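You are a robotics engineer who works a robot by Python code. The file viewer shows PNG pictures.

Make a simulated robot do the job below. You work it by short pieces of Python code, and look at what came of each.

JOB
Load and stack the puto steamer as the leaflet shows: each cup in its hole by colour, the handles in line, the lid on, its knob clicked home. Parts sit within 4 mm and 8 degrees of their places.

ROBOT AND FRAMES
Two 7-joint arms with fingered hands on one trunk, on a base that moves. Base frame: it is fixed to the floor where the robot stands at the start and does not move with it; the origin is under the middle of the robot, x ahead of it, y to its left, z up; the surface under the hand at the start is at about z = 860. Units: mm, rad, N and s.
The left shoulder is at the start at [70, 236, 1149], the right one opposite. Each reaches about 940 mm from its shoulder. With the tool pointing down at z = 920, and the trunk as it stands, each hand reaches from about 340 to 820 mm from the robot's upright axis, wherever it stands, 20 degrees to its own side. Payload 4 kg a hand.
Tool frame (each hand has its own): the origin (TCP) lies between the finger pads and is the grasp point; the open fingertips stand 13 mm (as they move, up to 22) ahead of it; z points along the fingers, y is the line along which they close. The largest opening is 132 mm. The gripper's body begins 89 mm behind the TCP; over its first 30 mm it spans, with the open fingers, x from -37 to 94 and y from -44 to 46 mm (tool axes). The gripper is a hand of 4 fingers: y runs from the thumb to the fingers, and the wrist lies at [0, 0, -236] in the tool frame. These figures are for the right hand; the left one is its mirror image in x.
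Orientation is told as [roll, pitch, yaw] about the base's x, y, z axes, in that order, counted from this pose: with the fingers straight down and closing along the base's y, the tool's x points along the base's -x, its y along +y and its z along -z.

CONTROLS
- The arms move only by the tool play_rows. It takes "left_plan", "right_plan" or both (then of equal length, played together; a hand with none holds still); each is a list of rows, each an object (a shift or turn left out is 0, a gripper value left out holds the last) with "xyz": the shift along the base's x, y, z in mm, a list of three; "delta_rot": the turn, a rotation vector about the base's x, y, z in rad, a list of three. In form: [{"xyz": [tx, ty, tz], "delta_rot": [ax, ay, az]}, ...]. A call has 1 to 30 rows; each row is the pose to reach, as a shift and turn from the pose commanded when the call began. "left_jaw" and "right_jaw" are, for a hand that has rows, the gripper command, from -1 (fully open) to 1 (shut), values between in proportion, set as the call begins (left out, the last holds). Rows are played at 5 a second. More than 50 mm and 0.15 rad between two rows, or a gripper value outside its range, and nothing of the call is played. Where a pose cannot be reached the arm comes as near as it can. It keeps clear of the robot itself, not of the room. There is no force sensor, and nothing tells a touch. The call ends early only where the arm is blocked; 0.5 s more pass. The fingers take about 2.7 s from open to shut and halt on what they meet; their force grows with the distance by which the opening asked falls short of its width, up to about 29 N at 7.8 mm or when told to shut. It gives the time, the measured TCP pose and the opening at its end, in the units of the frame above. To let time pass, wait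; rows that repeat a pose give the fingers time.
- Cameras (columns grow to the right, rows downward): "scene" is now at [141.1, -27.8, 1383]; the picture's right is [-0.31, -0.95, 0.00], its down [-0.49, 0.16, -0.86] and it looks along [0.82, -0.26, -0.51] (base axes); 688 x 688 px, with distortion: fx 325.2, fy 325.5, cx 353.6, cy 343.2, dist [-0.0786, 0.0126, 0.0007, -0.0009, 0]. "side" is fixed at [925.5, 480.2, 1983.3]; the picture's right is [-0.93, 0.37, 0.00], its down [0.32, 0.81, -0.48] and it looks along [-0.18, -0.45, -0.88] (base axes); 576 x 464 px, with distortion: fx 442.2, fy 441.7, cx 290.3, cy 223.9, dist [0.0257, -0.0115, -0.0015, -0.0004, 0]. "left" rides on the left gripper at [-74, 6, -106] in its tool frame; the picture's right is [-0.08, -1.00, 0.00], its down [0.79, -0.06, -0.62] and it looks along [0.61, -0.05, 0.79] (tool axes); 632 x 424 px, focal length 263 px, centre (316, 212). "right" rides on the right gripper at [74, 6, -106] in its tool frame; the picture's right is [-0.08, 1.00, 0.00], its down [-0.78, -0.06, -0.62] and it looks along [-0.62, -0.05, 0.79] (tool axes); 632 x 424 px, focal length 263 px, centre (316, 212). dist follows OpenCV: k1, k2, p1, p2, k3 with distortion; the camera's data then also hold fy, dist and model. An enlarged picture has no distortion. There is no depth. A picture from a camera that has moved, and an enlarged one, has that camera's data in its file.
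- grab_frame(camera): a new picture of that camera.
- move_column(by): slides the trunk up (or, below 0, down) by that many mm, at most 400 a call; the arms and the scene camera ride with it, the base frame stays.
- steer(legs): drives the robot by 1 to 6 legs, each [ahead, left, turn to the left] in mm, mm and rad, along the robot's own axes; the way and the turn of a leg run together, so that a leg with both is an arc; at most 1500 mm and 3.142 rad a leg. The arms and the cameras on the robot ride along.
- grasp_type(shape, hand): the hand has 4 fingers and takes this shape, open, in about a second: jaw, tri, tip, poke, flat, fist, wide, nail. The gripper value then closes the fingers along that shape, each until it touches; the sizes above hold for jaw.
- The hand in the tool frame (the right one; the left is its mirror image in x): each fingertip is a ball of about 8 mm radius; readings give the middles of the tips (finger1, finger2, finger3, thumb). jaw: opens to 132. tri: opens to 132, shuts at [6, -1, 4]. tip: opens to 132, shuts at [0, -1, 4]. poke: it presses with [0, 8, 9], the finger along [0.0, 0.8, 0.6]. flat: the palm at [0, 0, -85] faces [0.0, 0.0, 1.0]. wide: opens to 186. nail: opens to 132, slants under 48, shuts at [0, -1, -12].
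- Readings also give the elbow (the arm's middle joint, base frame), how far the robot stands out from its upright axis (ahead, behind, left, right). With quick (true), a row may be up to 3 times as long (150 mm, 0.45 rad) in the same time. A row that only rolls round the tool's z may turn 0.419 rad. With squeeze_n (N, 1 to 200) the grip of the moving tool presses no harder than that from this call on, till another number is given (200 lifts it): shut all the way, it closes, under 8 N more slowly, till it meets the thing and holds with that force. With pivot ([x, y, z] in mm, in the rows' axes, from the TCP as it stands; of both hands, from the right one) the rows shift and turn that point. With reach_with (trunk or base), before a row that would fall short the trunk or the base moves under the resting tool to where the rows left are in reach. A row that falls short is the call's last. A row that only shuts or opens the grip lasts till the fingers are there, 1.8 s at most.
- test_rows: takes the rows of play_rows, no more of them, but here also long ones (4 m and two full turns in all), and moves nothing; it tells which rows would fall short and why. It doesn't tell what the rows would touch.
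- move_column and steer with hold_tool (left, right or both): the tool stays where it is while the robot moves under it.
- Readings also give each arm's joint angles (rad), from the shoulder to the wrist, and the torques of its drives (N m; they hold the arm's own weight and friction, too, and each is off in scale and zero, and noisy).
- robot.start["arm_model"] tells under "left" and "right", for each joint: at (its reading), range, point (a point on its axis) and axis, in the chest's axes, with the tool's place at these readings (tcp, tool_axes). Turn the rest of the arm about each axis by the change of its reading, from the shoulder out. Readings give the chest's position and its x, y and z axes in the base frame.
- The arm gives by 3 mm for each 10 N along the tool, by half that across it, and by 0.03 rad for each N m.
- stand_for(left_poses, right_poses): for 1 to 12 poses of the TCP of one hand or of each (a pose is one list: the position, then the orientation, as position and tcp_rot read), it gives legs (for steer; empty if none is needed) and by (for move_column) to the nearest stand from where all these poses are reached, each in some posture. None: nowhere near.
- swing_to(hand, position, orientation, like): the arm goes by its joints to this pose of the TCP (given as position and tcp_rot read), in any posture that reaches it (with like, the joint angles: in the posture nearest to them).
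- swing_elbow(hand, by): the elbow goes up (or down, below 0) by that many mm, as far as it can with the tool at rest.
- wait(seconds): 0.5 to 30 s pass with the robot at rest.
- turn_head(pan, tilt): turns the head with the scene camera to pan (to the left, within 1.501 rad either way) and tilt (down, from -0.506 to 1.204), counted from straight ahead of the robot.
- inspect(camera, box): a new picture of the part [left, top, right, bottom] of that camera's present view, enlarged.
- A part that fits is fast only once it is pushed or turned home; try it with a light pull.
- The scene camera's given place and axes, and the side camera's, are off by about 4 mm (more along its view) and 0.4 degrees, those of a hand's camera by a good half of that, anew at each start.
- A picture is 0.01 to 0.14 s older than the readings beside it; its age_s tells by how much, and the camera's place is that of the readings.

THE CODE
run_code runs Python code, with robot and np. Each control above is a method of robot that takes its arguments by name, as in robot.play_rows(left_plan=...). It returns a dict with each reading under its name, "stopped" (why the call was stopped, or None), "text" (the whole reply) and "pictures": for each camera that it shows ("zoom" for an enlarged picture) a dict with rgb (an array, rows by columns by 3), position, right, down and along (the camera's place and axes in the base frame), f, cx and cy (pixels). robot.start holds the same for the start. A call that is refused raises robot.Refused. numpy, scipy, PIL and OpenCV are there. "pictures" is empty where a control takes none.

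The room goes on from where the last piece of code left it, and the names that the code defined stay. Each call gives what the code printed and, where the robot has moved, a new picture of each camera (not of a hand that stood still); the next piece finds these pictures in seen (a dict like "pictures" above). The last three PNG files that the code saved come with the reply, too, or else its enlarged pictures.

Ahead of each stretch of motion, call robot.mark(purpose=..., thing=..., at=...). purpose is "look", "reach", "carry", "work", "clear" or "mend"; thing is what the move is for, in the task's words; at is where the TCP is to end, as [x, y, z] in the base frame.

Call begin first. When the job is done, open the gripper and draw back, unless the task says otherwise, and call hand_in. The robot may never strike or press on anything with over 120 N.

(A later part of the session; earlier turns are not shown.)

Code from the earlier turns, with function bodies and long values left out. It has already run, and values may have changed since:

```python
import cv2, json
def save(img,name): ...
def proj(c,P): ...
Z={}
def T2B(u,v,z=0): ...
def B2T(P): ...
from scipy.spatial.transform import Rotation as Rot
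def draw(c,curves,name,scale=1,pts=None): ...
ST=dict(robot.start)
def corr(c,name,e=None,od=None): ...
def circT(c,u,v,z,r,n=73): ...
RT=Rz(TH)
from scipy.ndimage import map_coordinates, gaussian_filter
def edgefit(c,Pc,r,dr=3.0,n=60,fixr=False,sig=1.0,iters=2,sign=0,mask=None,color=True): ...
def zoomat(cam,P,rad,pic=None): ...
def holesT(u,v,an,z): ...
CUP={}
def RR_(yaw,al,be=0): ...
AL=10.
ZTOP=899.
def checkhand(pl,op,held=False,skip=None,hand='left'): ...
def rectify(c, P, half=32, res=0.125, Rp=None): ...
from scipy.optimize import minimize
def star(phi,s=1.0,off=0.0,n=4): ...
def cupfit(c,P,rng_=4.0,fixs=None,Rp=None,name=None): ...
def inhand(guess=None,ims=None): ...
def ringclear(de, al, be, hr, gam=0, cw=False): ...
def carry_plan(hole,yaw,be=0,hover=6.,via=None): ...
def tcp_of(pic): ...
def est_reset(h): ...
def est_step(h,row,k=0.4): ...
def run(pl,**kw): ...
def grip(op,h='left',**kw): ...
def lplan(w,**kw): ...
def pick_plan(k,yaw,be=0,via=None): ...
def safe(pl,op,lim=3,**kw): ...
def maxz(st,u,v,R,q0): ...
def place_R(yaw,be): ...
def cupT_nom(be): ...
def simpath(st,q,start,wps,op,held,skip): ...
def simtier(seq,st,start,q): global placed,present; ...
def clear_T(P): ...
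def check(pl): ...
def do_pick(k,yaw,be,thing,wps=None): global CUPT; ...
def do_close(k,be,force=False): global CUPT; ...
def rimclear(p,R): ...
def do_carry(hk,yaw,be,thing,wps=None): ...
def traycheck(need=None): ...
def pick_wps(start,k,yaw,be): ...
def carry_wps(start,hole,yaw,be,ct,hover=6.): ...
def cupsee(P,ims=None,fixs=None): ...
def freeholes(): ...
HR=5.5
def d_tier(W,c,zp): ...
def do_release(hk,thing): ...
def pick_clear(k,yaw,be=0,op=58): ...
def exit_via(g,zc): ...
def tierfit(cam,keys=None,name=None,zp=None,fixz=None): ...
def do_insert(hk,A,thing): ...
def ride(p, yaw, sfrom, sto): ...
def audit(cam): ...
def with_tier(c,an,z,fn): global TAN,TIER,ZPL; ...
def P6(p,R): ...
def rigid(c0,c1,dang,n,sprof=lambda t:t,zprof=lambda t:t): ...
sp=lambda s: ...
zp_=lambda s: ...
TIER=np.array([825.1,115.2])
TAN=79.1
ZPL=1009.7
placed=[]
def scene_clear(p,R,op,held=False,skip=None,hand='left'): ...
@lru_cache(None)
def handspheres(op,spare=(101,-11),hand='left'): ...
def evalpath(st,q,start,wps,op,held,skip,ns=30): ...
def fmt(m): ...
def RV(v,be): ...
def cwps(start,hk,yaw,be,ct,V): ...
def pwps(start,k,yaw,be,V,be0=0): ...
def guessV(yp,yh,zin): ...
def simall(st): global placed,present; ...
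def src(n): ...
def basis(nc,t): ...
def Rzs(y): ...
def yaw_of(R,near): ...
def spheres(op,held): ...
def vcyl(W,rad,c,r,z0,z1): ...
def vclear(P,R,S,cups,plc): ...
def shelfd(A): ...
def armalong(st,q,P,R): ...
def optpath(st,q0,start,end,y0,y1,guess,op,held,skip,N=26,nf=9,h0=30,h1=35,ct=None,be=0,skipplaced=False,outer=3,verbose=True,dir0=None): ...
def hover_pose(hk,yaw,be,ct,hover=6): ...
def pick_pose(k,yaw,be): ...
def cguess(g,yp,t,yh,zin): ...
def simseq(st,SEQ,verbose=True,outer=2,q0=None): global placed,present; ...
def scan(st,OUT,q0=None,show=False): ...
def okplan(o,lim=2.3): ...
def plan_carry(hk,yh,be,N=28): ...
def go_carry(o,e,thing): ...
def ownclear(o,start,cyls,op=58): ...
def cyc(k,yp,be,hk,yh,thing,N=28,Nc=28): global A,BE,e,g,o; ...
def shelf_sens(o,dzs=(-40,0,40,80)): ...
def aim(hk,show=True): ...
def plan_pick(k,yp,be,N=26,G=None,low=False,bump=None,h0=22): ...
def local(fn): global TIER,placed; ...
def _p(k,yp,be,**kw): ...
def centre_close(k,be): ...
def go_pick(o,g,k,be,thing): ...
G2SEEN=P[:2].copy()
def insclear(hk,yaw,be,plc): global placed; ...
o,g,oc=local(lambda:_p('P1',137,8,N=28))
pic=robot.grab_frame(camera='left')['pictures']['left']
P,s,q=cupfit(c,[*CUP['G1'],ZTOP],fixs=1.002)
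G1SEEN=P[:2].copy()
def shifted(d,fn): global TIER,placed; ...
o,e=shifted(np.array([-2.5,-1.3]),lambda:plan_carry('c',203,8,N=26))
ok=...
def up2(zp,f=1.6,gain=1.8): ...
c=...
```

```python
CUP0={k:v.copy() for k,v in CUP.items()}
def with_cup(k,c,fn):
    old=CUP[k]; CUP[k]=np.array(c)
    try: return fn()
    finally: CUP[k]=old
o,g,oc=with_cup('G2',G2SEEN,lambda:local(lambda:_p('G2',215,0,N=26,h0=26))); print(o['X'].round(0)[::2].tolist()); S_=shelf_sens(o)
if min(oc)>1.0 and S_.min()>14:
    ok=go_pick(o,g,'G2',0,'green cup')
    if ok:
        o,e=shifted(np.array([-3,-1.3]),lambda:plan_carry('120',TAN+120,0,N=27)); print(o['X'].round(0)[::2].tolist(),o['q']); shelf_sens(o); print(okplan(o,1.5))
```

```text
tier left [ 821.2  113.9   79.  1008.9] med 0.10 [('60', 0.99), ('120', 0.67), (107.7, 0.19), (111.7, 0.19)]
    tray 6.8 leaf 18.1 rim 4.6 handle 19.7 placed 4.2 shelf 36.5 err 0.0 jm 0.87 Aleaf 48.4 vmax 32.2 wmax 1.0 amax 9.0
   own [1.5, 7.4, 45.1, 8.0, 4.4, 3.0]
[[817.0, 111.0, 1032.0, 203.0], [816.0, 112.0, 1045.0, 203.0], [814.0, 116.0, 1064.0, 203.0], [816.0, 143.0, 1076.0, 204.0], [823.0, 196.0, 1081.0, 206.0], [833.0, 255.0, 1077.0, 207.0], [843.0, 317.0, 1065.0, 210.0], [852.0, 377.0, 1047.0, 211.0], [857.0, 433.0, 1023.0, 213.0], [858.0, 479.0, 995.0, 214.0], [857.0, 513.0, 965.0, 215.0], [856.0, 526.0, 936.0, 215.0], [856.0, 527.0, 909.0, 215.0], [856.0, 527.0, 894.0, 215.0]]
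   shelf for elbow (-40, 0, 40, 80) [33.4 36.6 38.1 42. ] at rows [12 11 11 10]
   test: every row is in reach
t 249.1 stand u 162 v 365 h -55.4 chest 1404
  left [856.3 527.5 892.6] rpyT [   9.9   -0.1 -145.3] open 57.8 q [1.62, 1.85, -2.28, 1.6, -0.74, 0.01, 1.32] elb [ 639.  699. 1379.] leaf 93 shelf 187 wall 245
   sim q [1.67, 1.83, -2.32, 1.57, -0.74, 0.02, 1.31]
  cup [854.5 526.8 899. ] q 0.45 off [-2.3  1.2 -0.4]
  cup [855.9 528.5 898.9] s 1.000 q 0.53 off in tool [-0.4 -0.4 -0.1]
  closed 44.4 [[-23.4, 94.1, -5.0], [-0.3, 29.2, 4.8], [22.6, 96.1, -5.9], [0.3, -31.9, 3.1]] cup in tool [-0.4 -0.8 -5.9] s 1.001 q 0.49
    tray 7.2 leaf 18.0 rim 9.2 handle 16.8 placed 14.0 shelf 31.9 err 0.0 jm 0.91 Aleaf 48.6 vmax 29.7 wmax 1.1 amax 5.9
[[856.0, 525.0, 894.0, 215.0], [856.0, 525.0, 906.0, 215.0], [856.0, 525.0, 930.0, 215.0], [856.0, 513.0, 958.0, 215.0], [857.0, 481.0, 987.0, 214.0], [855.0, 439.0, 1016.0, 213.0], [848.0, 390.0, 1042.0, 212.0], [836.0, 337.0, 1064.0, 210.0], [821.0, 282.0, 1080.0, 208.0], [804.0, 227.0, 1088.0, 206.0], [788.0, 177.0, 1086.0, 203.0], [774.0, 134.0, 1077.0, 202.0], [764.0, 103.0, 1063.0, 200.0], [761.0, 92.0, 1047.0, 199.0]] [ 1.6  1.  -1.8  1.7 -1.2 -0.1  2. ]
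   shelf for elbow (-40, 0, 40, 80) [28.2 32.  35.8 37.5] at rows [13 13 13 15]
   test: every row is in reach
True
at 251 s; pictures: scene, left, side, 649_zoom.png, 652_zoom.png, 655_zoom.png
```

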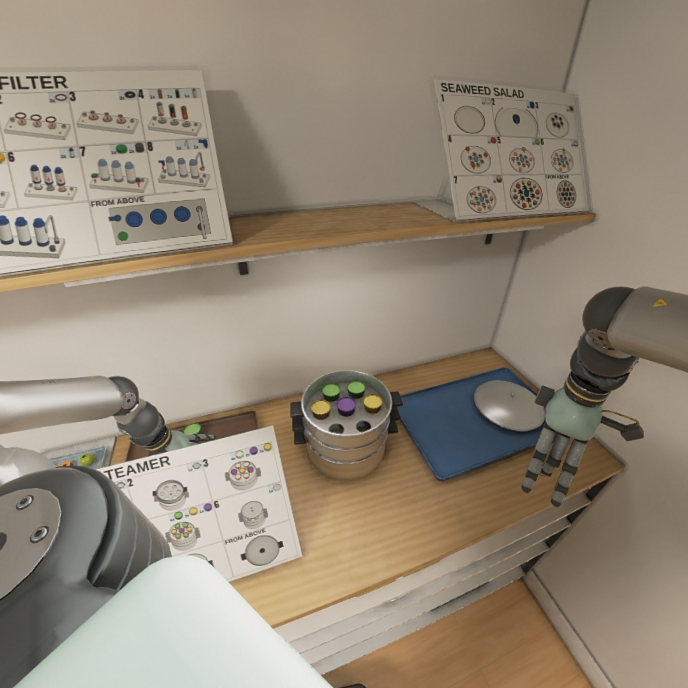

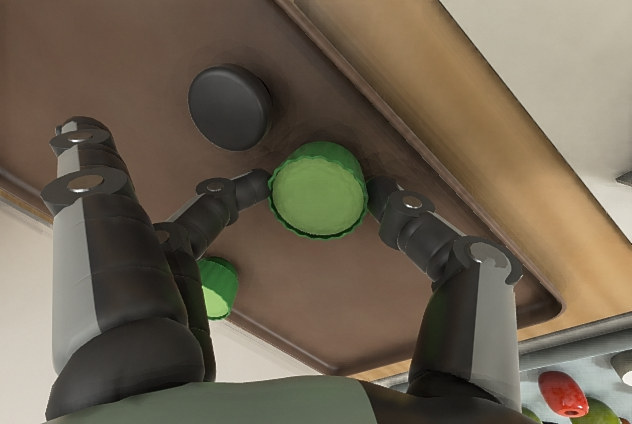

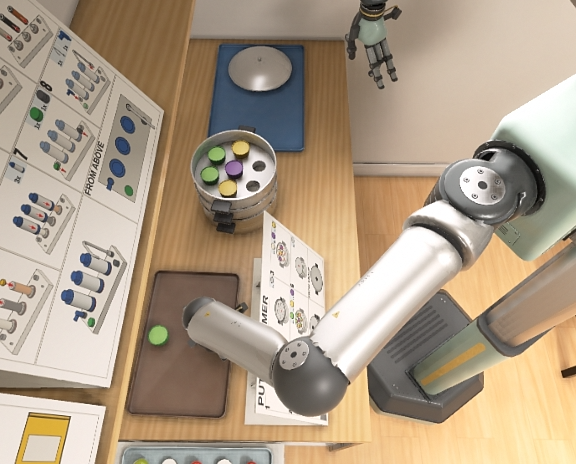

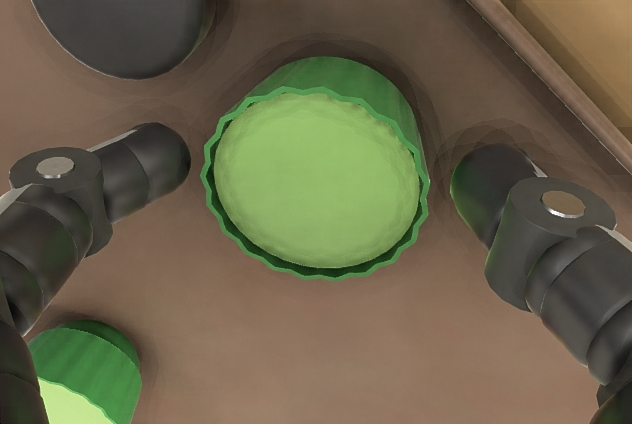

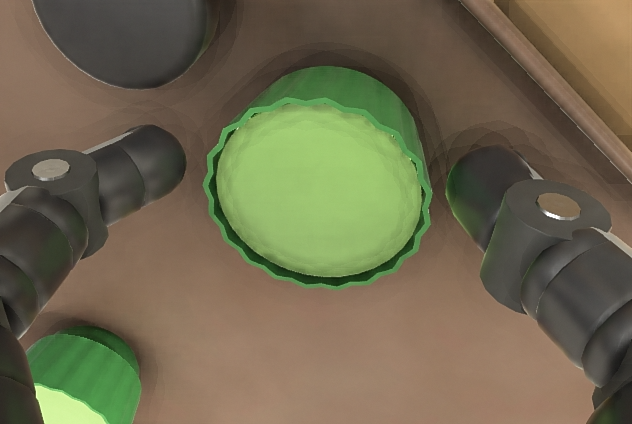

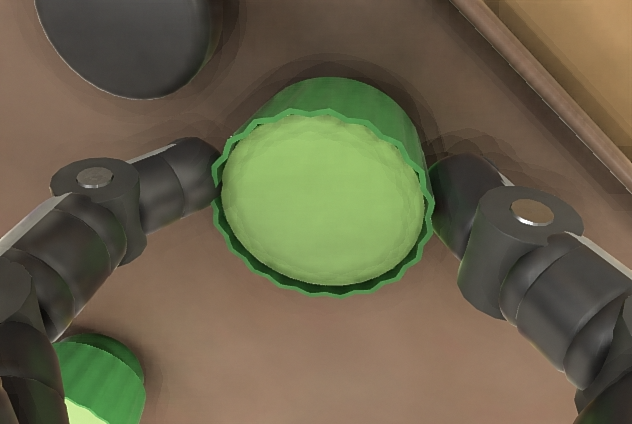

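```python
Z['lK3']=zoomat('left',T2B(855,471,885),34); KQ=np.array([855.9,528.5])
ok=go_carry(o,e,'green cup'); BE=0
if ok:
    A=aim('120'); print(A)
    if A[0] and ST['left_opening']<46:
        ok=do_insert('120',A,'green cup'); print(ok); traycheck()
save(Z['lK3']['rgb'],'o2.png')
```

```text
test: every row is in reach
t 257.0 stand u 162 v 365 h -55.4 chest 1406
  left [ 761.9   91.5 1042.4] rpyT [  12.    -0.1 -160.6] open 43.6 q [1.56, 1.03, -1.73, 1.75, -1.22, -0.12, 2.0] elb [ 749.  434. 1398.] leaf 210 shelf 121 wall 328
   sim q [1.63, 1.01, -1.82, 1.72, -1.17, -0.09, 2.0] tips [[-23.6, 87.6, -1.1], [-0.3, 29.2, 4.8], [23.3, 88.0, -0.3], [-0.2, -30.6, 2.9]]
  cup [ 761.    95.7 1048.1] in tool [-0.5 -0.4 -5.8] s 0.995 q 0.36
  refit [ 761.    95.8 1048.1] in tool [-0.5 -0.4 -5.8] s 1.000 q 0.33
   tier left [ 822.2  116.1   79.1 1009.7] med 0.13 [('60', 0.36), ('120', 0.39), (107.7, 0.34), (111.7, 0.35)]
  correction [-1.5 -0.2] dz -8.9 clear rim/plate/cups [[4.1, 4.4, 10.2], [3.4, 4.1, 9.7], [9.0, 3.2, 7.3]]
(np.True_, array([-1.5, -0.2]), np.float64(-8.936614475724127))
t 258.0 stand u 162 v 365 h -55.4 chest 1406
  left [ 759.3   90.6 1034.9] rpyT [  12.1   -0.1 -160.6] open 43.6 q [1.55, 1.02, -1.73, 1.74, -1.2, -0.13, 2.0] elb [ 749.  433. 1395.] leaf 206 shelf 122 wall 328
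  cup [ 759.2   93.6 1039.8] in tool [-0.5 -0.4 -5.8] s 0.995 q 0.34
  refit [ 759.2   93.7 1039.8] in tool [-0.5 -0.6 -5.9] s 1.000 q 0.32
   tier left [ 822.2  115.    79.1 1009.8] med 0.11 [('60', 0.26), (107.7, 0.33), (111.7, 0.31)]
  correction [0.3 0.8] dz -0.6 clear rim/plate/cups [[4.2, 4.4, 10.2], [3.4, 4.1, 9.7], [9.1, 3.2, 7.3]]
   tier left [ 822.1  115.1   79.1 1009.6] med 0.11 [('60', 0.35), (107.7, 0.31), (111.7, 0.27)]
  seated: off [-0.7 -0.7] s 1.002 q 0.25 height off 0.2
True
  tray: all in place
at 260 s; pictures: scene, left, side, o1.png, o2.png
```

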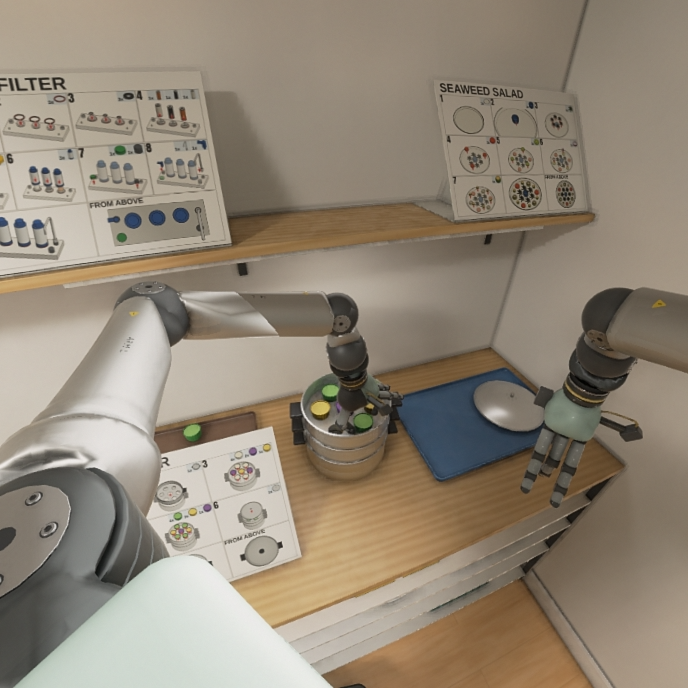

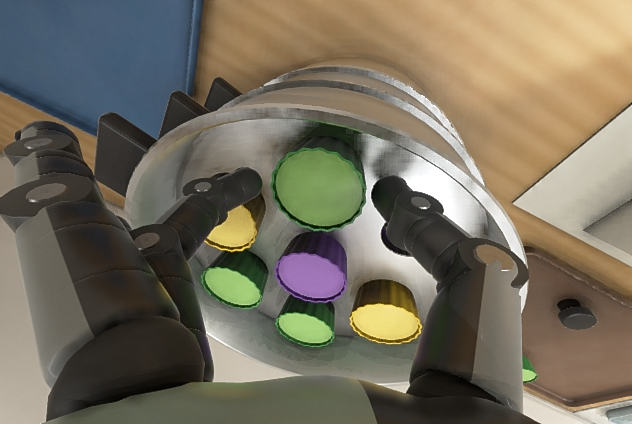

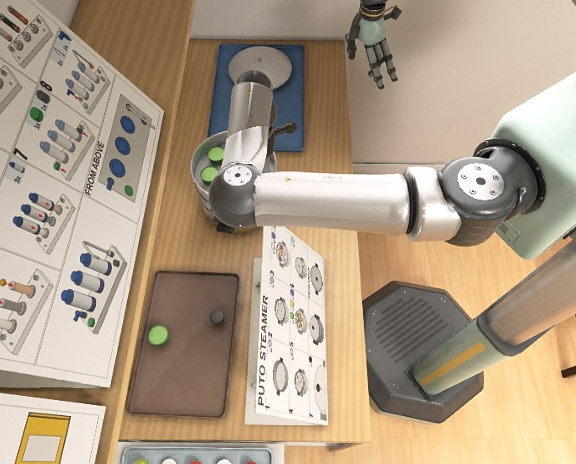

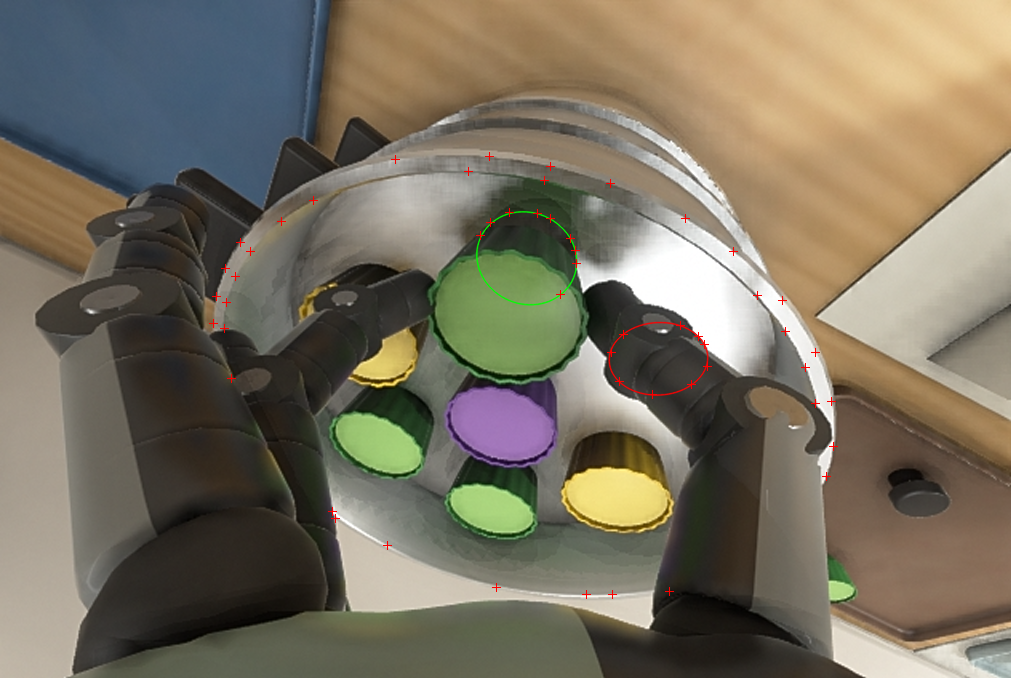

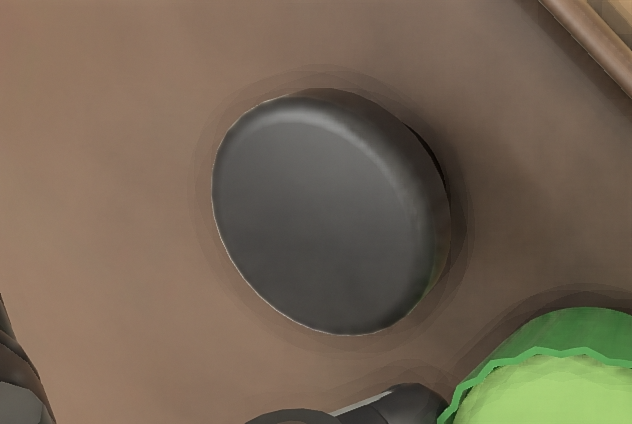

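```python
_pp=pick_pose
def pick_pose(k,yaw,be):
    p,R=_pp(k,yaw,be); return p+[0,0,0.8],R
o,g,oc=with_cup('G1',G1SEEN+[0.6,-0.6],lambda:local(lambda:_p('G1',137,8,N=28,h0=26))); print(o['X'].round(0)[::2].tolist()); S_=shelf_sens(o)
if min(oc)>1.0 and S_.min()>14:
    ok=go_pick(o,g,'G1',8,'green cup')
    if ok:
        o,e=shifted(np.array([-2.2,0.6]),lambda:plan_carry('60',TAN+62,8,N=27)); print(o['X'].round(0)[::2].tolist(),o['q']); shelf_sens(o); print(okplan(o,1.5))
```

```text
tier left [ 822.1  114.9   79.1 1009.7] med 0.11 [('60', 0.38), (107.7, 0.33), (111.7, 0.27)]
    tray 33.7 leaf 17.9 wall 31.1 rim 9.9 handle 14.1 placed 7.5 shelf 22.0 err 0.0 jm 1.02 vmax 35.7 wmax 4.3 amax 7.3
   own [1.1, 42.2, 32.0, 59.2, 64.2, 7.7, 3.0]
[[759.0, 91.0, 1035.0, 199.0], [759.0, 92.0, 1047.0, 199.0], [759.0, 96.0, 1066.0, 199.0], [765.0, 114.0, 1078.0, 196.0], [781.0, 156.0, 1082.0, 191.0], [803.0, 209.0, 1078.0, 185.0], [829.0, 267.0, 1065.0, 178.0], [860.0, 327.0, 1047.0, 170.0], [895.0, 386.0, 1026.0, 162.0], [930.0, 438.0, 1005.0, 154.0], [961.0, 483.0, 982.0, 146.0], [983.0, 513.0, 958.0, 140.0], [992.0, 524.0, 934.0, 137.0], [992.0, 524.0, 909.0, 137.0], [992.0, 524.0, 895.0, 137.0]]
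   shelf for elbow (-40, 0, 40, 80) [19.8 22.  25.  25. ] at rows [12 13 12 12]
   test: every row is in reach
t 265.8 stand u 162 v 365 h -55.4 chest 1402
  left [991.8 524.2 894. ] rpyT [  9.9   7.9 138.2] open 58.0 q [1.13, 1.35, -2.05, 0.75, -0.64, 0.72, -0.04] elb [ 723.  565. 1345.] leaf 171 shelf 140 wall 84
   sim q [1.07, 1.29, -2.03, 0.64, -0.62, 0.79, -0.03]
  cup [994.4 526.3 899. ] q 0.46 off [-0.2 -0.9  0.7]
  cup [994.4 526.3 899. ] s 1.006 q 0.47 off in tool [-0.2 -0.9  0.7]
  closed 44.0 [[-22.7, 87.0, -0.6], [-0.6, 29.5, 5.3], [23.4, 87.1, -1.4], [1.0, -30.7, 2.6]] cup in tool [ 2.3 -0.8 -4.3] s 1.031 q 0.51
    tray 33.3 leaf 19.6 wall 32.2 rim 7.8 handle 13.0 placed 9.8 shelf 22.0 err 0.0 jm 0.97 vmax 30.2 wmax 1.0 amax 6.1
[[992.0, 524.0, 894.0, 137.0], [992.0, 524.0, 907.0, 137.0], [991.0, 524.0, 930.0, 137.0], [982.0, 513.0, 953.0, 138.0], [958.0, 486.0, 975.0, 139.0], [927.0, 449.0, 998.0, 141.0], [894.0, 407.0, 1019.0, 143.0], [861.0, 361.0, 1041.0, 145.0], [833.0, 313.0, 1062.0, 145.0], [812.0, 268.0, 1081.0, 145.0], [796.0, 225.0, 1091.0, 144.0], [784.0, 191.0, 1087.0, 143.0], [775.0, 168.0, 1070.0, 142.0], [772.0, 160.0, 1049.0, 141.0]] [ 1.6  1.2 -1.8  1.8 -1.1  0.   0.9]
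   shelf for elbow (-40, 0, 40, 80) [19.4 22.3 24.4 27.8] at rows [14 14 16 17]
   test: every row is in reach
True
at 268 s; pictures: scene, left, side, 683_zoom.png, 685_zoom.png, 688_zoom.png
```

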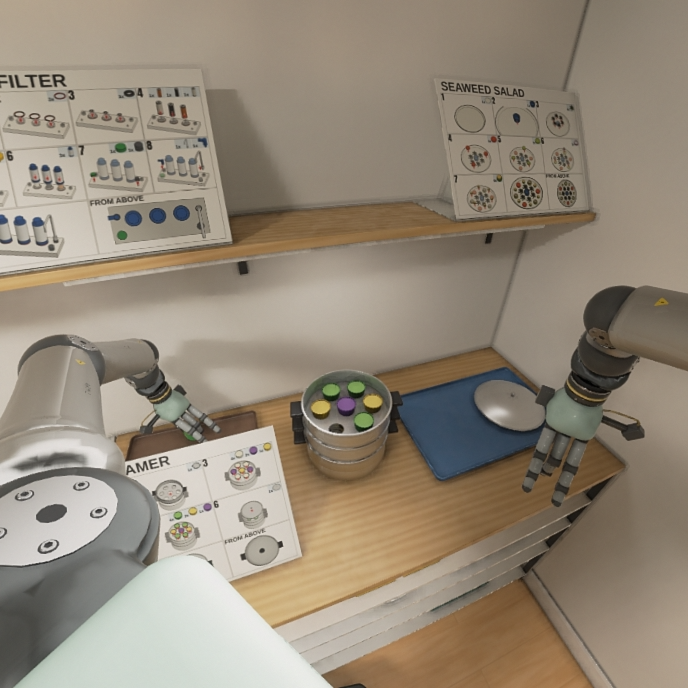

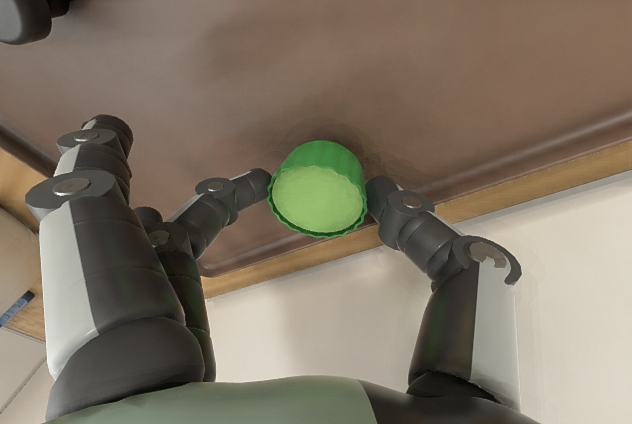

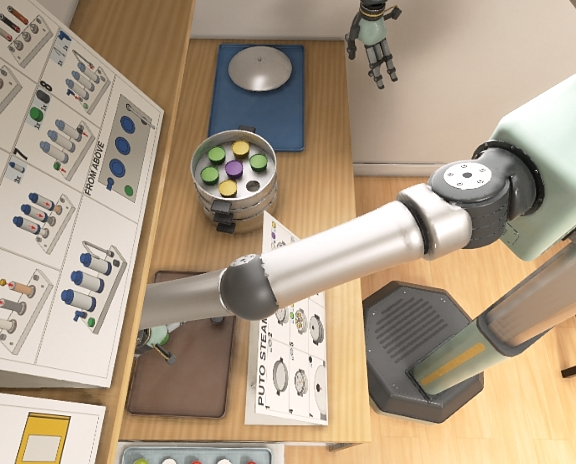

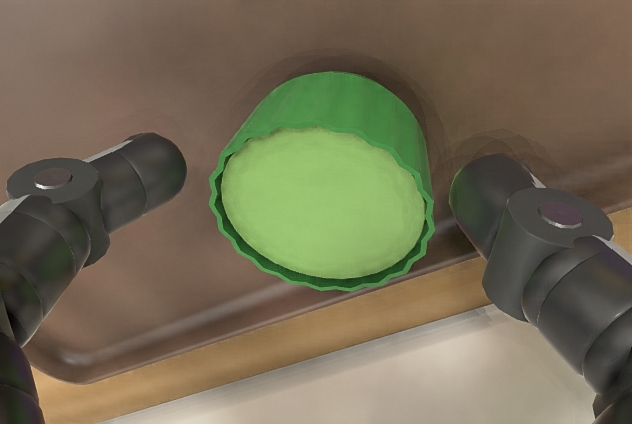

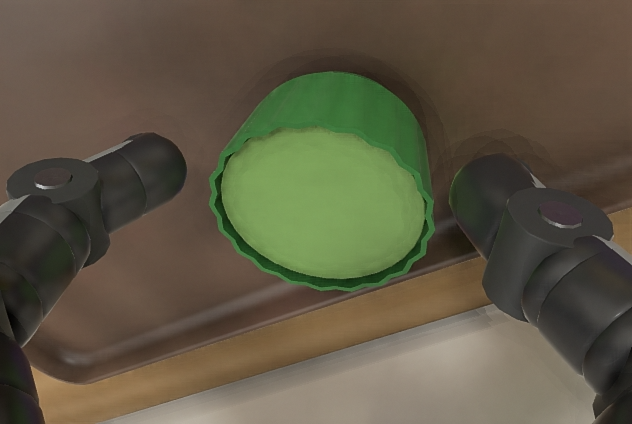

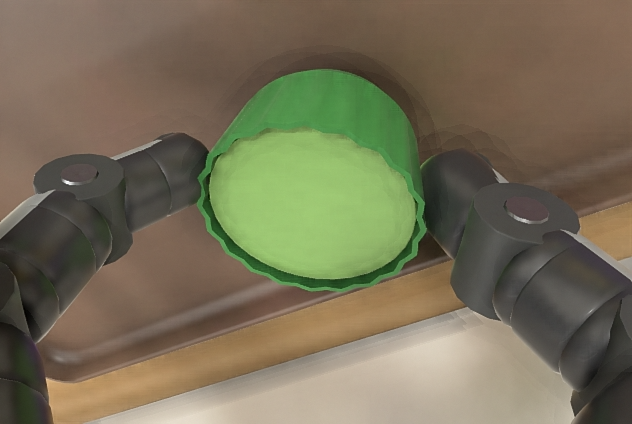

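```python
Q,s,q,(pt,Rt)=cupsee([994.4,526.3,899],fixs=1.002); CUPT=Rt.T@(Q-pt); print(Q,q,CUPT)
o,e=shifted(np.array([-2.2,0.6]),lambda:plan_carry('60',TAN+62,8,N=27))
ok=go_carry(o,e,'green cup'); BE=8
if ok:
    A=aim('60'); print(A)
```

```text
[994.8 523.2 899. ] 0.24298924036038388 [ 4.1 -0.3 -2.6]
    tray 33.3 leaf 19.9 wall 32.2 rim 9.4 handle 11.2 placed 11.3 shelf 21.9 err 0.0 jm 0.97 vmax 31.2 wmax 1.1 amax 6.4
   test: every row is in reach
t 273.7 stand u 162 v 365 h -55.4 chest 1405
  left [ 769.2  162.5 1045.5] rpyT [ 12.1   7.7 142.8] open 43.8 q [1.55, 1.27, -1.72, 1.86, -1.16, -0.03, 0.88] elb [ 741.  518. 1397.] leaf 166 shelf 115 wall 301
   sim q [1.63, 1.25, -1.82, 1.82, -1.13, 0.01, 0.86] tips [[-22.7, 87.0, -0.6], [-0.6, 29.5, 5.3], [23.4, 87.1, -1.4], [1.0, -30.7, 2.6]]
  cup [ 772.1  161.  1048.6] in tool [ 4.1 -0.1 -2.6] s 0.999 q 0.36
  refit [ 772.1  161.  1048.6] in tool [ 4.1 -0.1 -2.6] s 1.000 q 0.36
   tier left [ 822.8  117.2   79.1 1009.5] med 0.18 [('60', 0.26), (107.7, 0.4), (111.7, 0.42)]
  correction [1.6 0.4] dz -9.6 clear rim/plate/cups [[4.7, 6.9, 8.4], [6.9, 6.7, 8.1], [5.1, 5.7, 7.1]]
(np.True_, array([1.6, 0.4]), np.float64(-9.56279257697065))
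at 274 s; pictures: scene, left, side, o1.png
```

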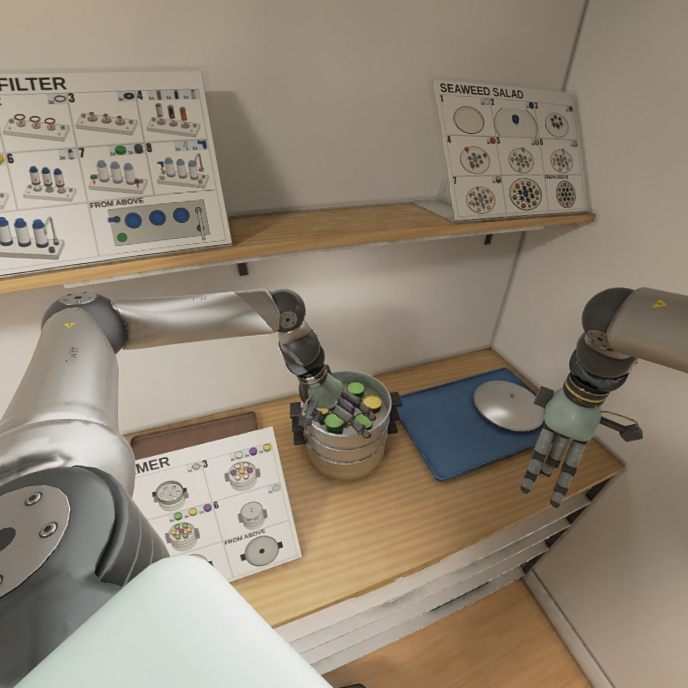

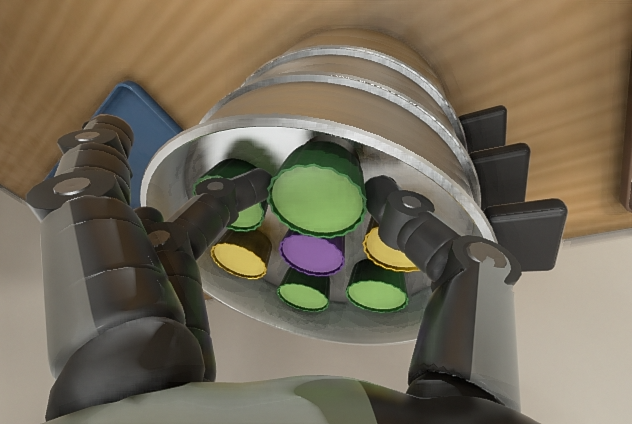

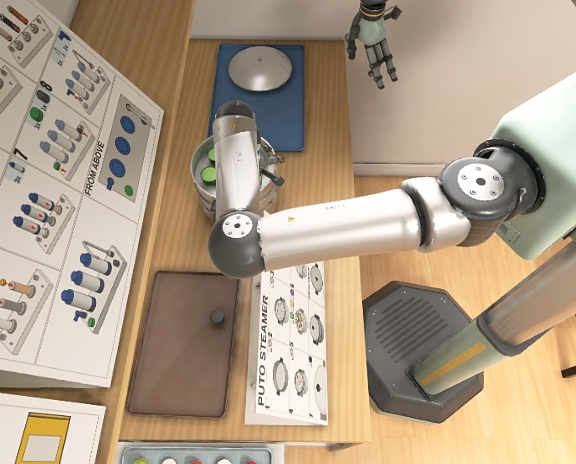

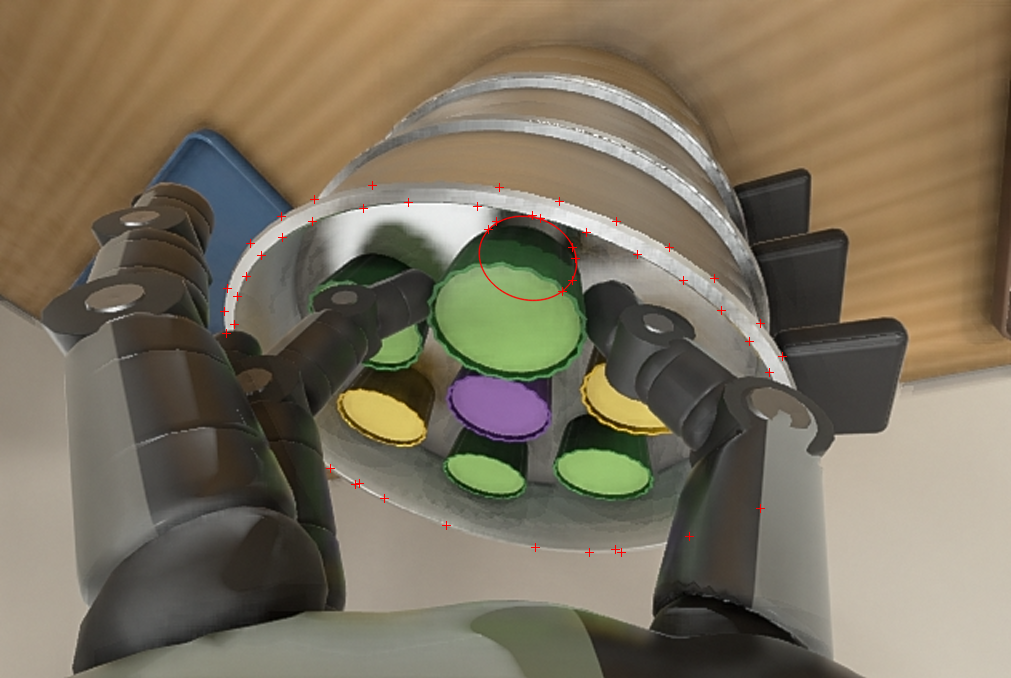

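```python
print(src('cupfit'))
pic=robot.grab_frame(camera='left')['pictures']['left']; pt,Rt=tcp_of(pic); zp=zoomat('left',T2B(*(pt+Rt@CUPT)),45); c=corr(zp,'left'); oc_=B2T(c['position']); Q0=pt+Rt@CUPT
for f in (0.95,0.96,0.97,0.98,0.99,1.0,1.01):
    P=oc_+(Q0-oc_)*f; Q,s,q=cupfit(c,P,fixs=1.0); Pc,r,q2,rms,pts=edgefit(c,T2B(*(Q-[0,0,1.2])),21.7,dr=1.5,sig=0.8,n=72)
    print(f,Rt.T@(Q-pt),'q %.2f'%q,'disc r %.2f q %.2f'%(r,q2))
ims=[]; cupfit(c,oc_+(Q0-oc_)*0.97,fixs=1.0,name=ims); cupfit(c,Q0,fixs=1.0,name=ims); save(np.hstack(ims),'o1.png')
```

```text
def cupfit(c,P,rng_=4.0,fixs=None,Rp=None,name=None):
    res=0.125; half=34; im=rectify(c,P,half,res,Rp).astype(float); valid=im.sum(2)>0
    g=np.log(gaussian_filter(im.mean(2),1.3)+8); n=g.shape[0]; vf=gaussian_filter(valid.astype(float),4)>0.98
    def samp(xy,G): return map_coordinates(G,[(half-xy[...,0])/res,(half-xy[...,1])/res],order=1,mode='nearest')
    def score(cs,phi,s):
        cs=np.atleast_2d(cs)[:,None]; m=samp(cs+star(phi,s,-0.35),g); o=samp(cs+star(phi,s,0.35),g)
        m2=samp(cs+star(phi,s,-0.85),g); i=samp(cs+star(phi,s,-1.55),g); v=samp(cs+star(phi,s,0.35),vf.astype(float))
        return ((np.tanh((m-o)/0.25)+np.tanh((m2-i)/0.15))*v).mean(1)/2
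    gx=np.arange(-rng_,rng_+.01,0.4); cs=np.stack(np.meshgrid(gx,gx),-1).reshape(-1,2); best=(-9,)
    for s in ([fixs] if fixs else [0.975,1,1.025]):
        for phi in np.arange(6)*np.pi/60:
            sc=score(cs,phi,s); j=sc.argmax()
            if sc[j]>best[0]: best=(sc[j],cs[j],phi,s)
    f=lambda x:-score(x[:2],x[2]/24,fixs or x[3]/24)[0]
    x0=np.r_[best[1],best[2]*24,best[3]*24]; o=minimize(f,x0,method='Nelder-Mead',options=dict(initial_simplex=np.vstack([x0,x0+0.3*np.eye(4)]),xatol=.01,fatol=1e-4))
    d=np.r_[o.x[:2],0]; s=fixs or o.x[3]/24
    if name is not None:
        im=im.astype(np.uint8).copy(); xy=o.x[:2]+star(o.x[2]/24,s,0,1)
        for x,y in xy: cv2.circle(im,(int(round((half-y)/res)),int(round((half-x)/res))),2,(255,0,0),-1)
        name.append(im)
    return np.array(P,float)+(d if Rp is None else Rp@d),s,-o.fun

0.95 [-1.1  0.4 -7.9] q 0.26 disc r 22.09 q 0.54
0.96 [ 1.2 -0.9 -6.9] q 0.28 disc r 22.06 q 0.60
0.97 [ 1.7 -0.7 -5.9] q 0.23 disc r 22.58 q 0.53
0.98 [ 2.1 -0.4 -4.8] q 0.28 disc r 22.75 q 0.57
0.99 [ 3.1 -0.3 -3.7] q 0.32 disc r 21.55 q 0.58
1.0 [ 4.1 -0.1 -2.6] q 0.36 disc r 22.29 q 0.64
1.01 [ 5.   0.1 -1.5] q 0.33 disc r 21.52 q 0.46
at 274 s; pictures: o1.png
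```

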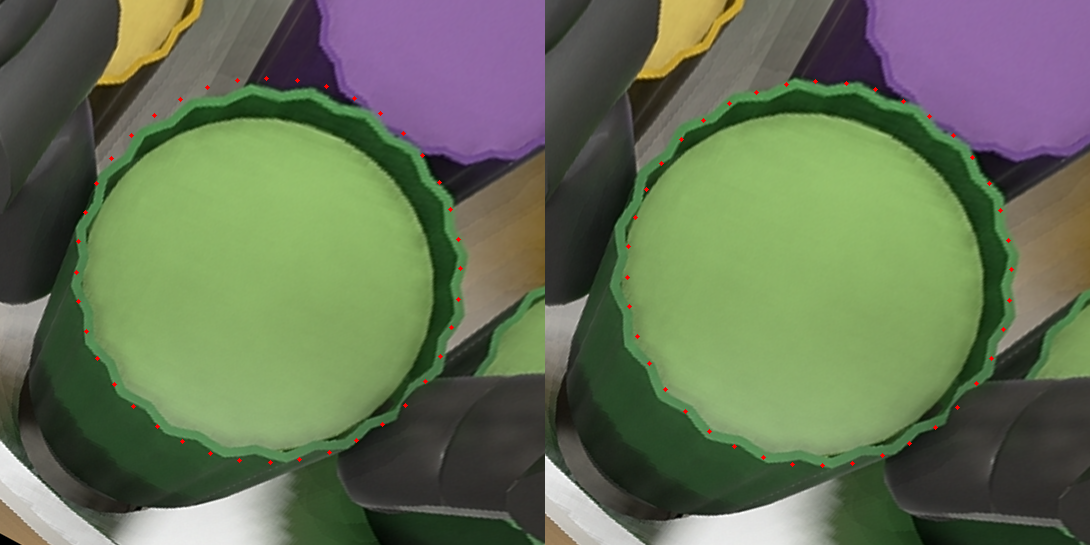

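```python
def cupfit6(c,P0,Rup0=np.eye(3),fs=(0.96,0.98,1.0),name=None):
    g=np.log(gaussian_filter(c['rgb'].astype(float)[...,1]*0.6+c['rgb'].astype(float).mean(2)*0.4,0.8)+8); oc_=B2T(c['position']); ax=(P0-oc_); L=np.linalg.norm(ax); ax/=L
    Mx=np.array([RT.T@c[k] for k in ('right','down','along')])
    def pr(W):
        x=(W-oc_)@Mx.T; return c['cx']+c['f']*x[:,0]/x[:,2],c['cy']+c['f']*x[:,1]/x[:,2]
    def pts(x,off):
        R=Rot.from_rotvec([x[4]/30,x[5]/30,0]).as_matrix()@Rup0; xy=star(x[3]/24,1.0,off); return P0+np.r_[x[:2],0]+ax*x[2]*3+np.c_[xy,np.zeros(len(xy))]@R.T
    def sm(x,off):
        u,v=pr(pts(x,off)); return map_coordinates(g,[v,u],order=1,mode='nearest')
    f=lambda x:-((np.tanh((sm(x,-0.35)-sm(x,0.35))/0.25)+np.tanh((sm(x,-0.85)-sm(x,-1.55))/0.15)).mean()/2)
    out=[]; rs=np.random.RandomState(0)
    for ff in fs:
        for phi in np.arange(5)*np.pi/50:
            for rep_ in range(2):
                x0=np.r_[rs.randn(2)*0.5,(ff-1)*L/3,phi*24,rs.randn(2)*0.8]; r=minimize(f,x0,method='Nelder-Mead',options=dict(initial_simplex=np.vstack([x0,x0+0.5*np.eye(6)]),xatol=.02,fatol=2e-4,maxfev=500)); out.append((r.fun,r.x))
    out.sort(key=lambda a:a[0]); x=out[0][1]
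    if name:
        u,v=pr(pts(x,-0.6)); draw(c,[np.c_[u,v]],name,scale=2)
    return [(round(-a,2),P0+np.r_[x[:2],0]+ax*x[2]*3,Rot.from_rotvec([x[4]/30,x[5]/30,0]).as_matrix()@Rup0[:,2]) for a,x in out[:4]]
for q,Q,up in cupfit6(c,Q0,name='o1.png'): print(q,Q,Rt.T@(Q-pt),'up',up.round(3).tolist(),'foot',Q-33.5*up)
print('nominal up',(Rt@RR_(0,AL,8).T@np.array([0,0,1.])).round(3).tolist())
x=tierfit('left',zp=pic); print(holesT(*x)['60'])
zs=zoomat('scene',T2B(774,160,1030),60); save(zs['rgb'],'o2.png')
```

```text
0.59 [ 770.7  163.7 1050.9] [ 1.7 -0.8 -5.5] up [0.034, 0.025, 0.999] foot [ 769.5  162.9 1017.4]
0.59 [ 770.7  163.7 1050.9] [ 1.7 -0.8 -5.5] up [0.034, 0.025, 0.999] foot [ 769.5  162.9 1017.4]
0.59 [ 770.7  163.7 1050.9] [ 1.7 -0.8 -5.5] up [0.034, 0.026, 0.999] foot [ 769.6  162.8 1017.4]
0.59 [ 770.7  163.7 1050.9] [ 1.7 -0.8 -5.5] up [0.035, 0.025, 0.999] foot [ 769.5  162.9 1017.4]
nominal up [0.023, 0.028, 0.999]
   tier left [ 822.7  117.2   79.1 1009.5] med 0.20 [('60', 0.35), (107.7, 0.37), (111.7, 0.41)]
[ 772.9  160.4 1009.5]
at 274 s; pictures: o1.png, o2.png
```

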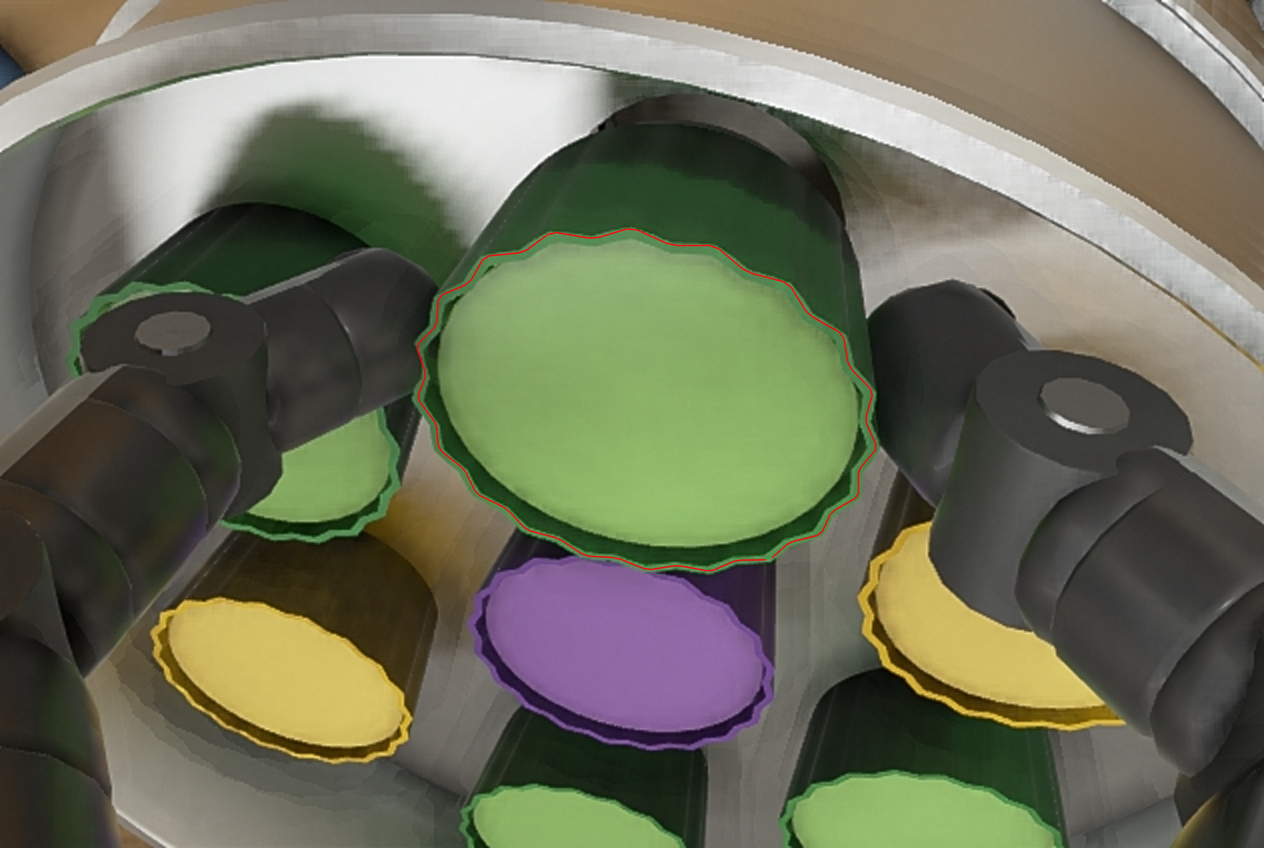

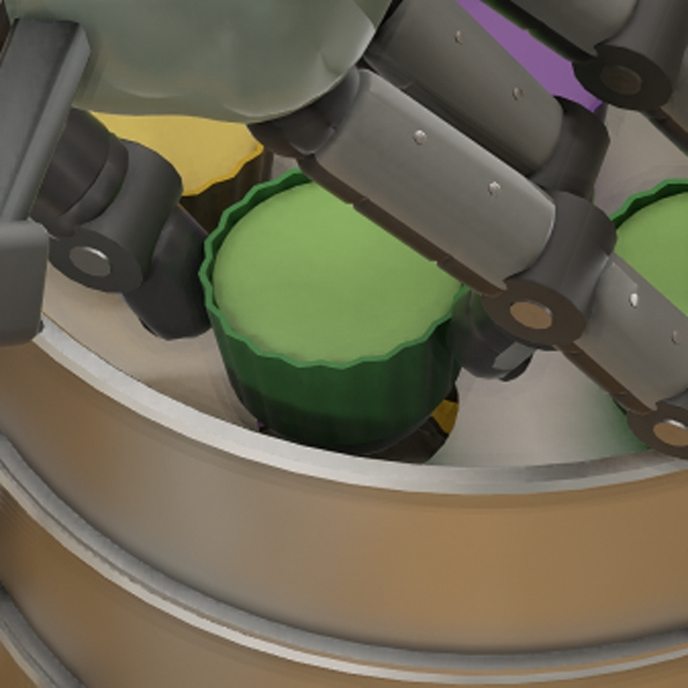

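```python
CUPT=np.array([1.7,-0.8,-5.5])
def aim(hk,show=True):
    pic=robot.grab_frame(camera='left')['pictures']['left']; pt,Rt=tcp_of(pic); zp=zoomat('left',T2B(*(pt+Rt@CUPT)),45); c=corr(zp,'left'); pt,Rt=tcp_of(zp)
    q,Q,up=cupfit6(c,pt+Rt@CUPT,fs=(0.99,1.01))[0]; ct=Rt.T@(Q-pt); print('  cup',Q,'in tool',ct,'q %.2f'%q,'up',up.round(3).tolist())
    x=tierfit('left',zp=pic); hole=holesT(*x)[hk]; foot=Q-33.5*up; d=hole[:2]-foot[:2]
    dz=x[3]+24+HR-Q[2]; rc=rimclear(pt+np.r_[d,dz]+np.r_[TIER-x[:2],ZPL-x[3]],Rt); print('  correction',d,'dz %.1f'%dz,'clear rim/plate/cups',rc.round(1).tolist())
    ok=q>0.4 and np.linalg.norm(ct-CUPT)<2.5 and np.linalg.norm(d)<6 and rc.min()>0.8 and np.linalg.norm(x[:2]-TIER)<3.8
    return ok,d,dz
A=aim('60'); print(A)
if A[0]:
    ok=do_insert('60',A,'green cup'); print(ok)
```

```text
cup [ 770.6  163.7 1050.9] in tool [ 1.6 -0.7 -5.5] q 0.60 up [0.037, 0.027, 0.999]
   tier left [ 822.8  117.2   79.1 1009.6] med 0.18 [('60', 0.25), (107.7, 0.38), (111.7, 0.39)]
  correction [ 3.5 -2.4] dz -11.8 clear rim/plate/cups [[2.3, 4.5, 4.8], [7.3, 4.3, 4.5], [6.5, 3.4, 3.3]]
(np.True_, array([ 3.5, -2.4]), np.float64(-11.834453217166356))
t 275.1 stand u 162 v 365 h -55.4 chest 1405
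  left [ 773.5  159.3 1035.9] rpyT [ 12.1   7.7 142.8] open 43.8 q [1.53, 1.26, -1.72, 1.83, -1.14, -0.03, 0.86] elb [ 742.  515. 1394.] leaf 158 shelf 118 wall 297
  cup [ 776.5  161.1 1040.7] in tool [ 1.6 -0.7 -5.6] q 0.60 up [0.034, 0.024, 0.999]
   tier left [ 824.5  116.5   79.1 1009.8] med 0.16 [(107.7, 0.39), (111.7, 0.26)]
  correction [-0.7 -0.6] dz -1.4 clear rim/plate/cups [[2.2, 4.5, 4.9], [7.1, 4.3, 4.5], [6.6, 3.4, 3.4]]
   tier left [ 823.5  116.4   79.1 1009.5] med 0.15 [(107.7, 0.42), (111.7, 0.36)]
  seated: off [0.5 0.8] s 0.994 q 0.42 height off -0.6
True
at 278 s; pictures: scene, left, side, 708_zoom.png, 712_zoom.png, 716_zoom.png
```

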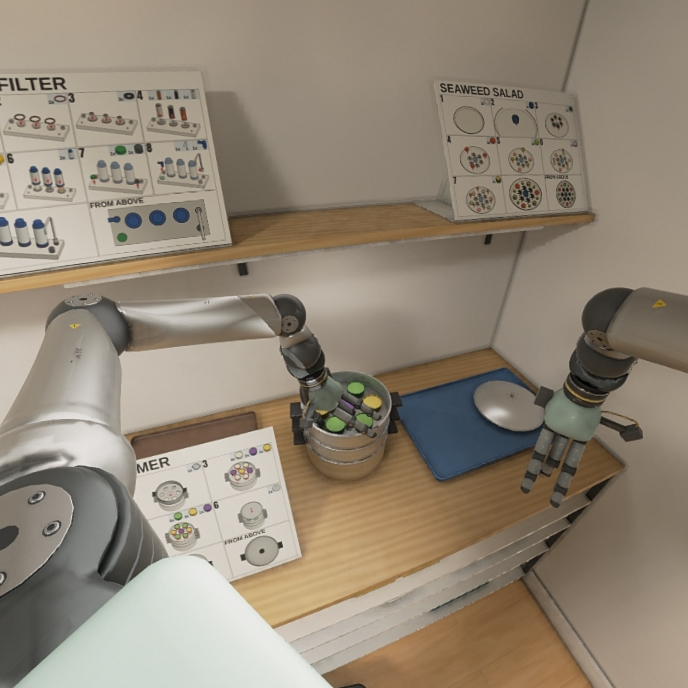

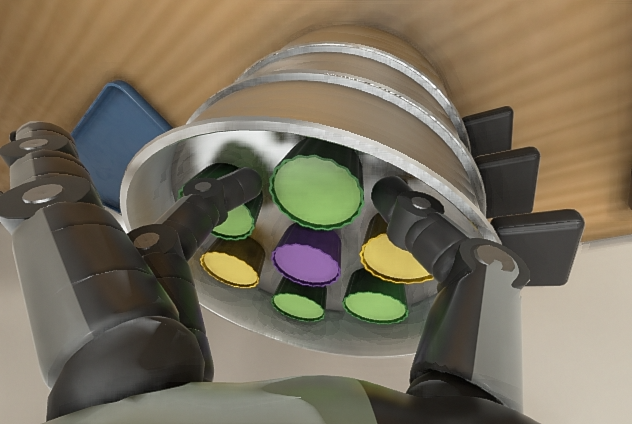

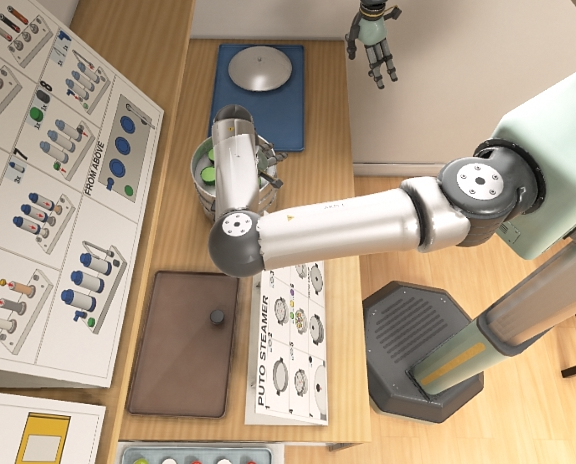

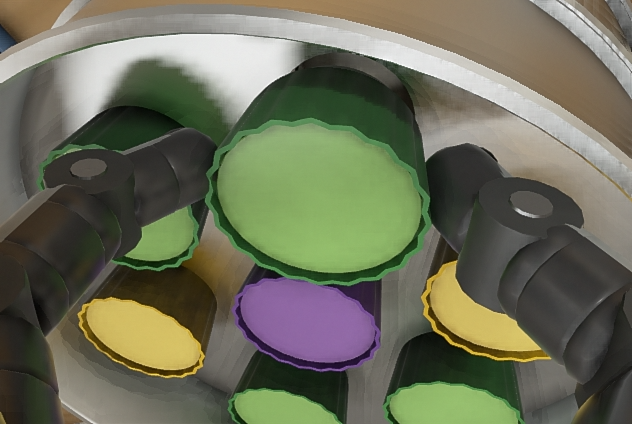

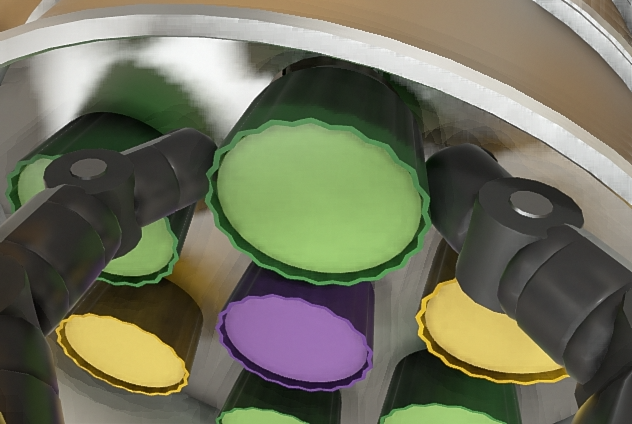

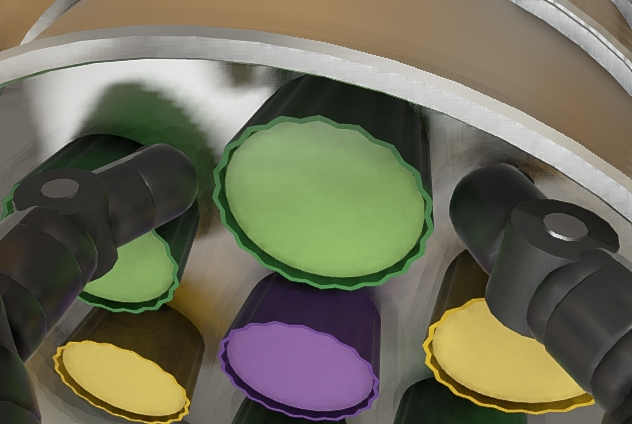

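```python
views={'sc_lid2':'scene','sc_lid3':'scene','si_lid3':'side','l_lid4':'left','r_lid3':'right'}
for k,cam in views.items(): print(k,B2T(corr(Z[k],cam)['position']))
zs=zoomat('scene',T2B(793,-427,915),22); zi=zoomat('side',T2B(793,-427,915),22); zr=zoomat('right',T2B(793,-427,915),22)
def studcurves(c,P=(792.8,-427.2),zb=911,zt=921.5,r=5.2): return [circT(c,*P,zb,r),circT(c,*P,zt-2.5,r),circT(c,*P,zt,r-2.5)]
ims=[]
for z_,cam in ((zs,'scene'),(zi,'side'),(zr,'right'),(Z['l_lid4'],'left')):
    c=corr(z_,cam); uv=proj(c,T2B(793,-427,915))[0]; dep=(T2B(793,-427,915)-c['position'])@c['along']; hw=16*c['f']/dep; s=250/hw
    M=np.array([[s,0,250-s*uv[0]],[0,s,250-s*uv[1]]]); im=cv2.warpAffine(np.ascontiguousarray(c['rgb']),M,(500,500),flags=cv2.INTER_CUBIC); im=np.clip(im*1.4,0,255).astype(np.uint8); im2=im.copy()
    for cu in studcurves(c): cv2.polylines(im2,[np.round((np.array(cu)*s+M[:,2])*16).astype(np.int32)],False,(255,0,0),1,cv2.LINE_AA,4)
    ims.append(np.vstack([im,im2]))
save(np.hstack(ims),'o1.png')
```

```text
sc_lid2 [ 307.8  102.  1629.3]
sc_lid3 [ 281.2  290.  1629.5]
si_lid3 [ 667.7  797.5 1981.7]
l_lid4 [ 841.4  119.4 1149.2]
r_lid3 [ 427.7 -197.5 1246.6]
at 278 s; pictures: o1.png
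```

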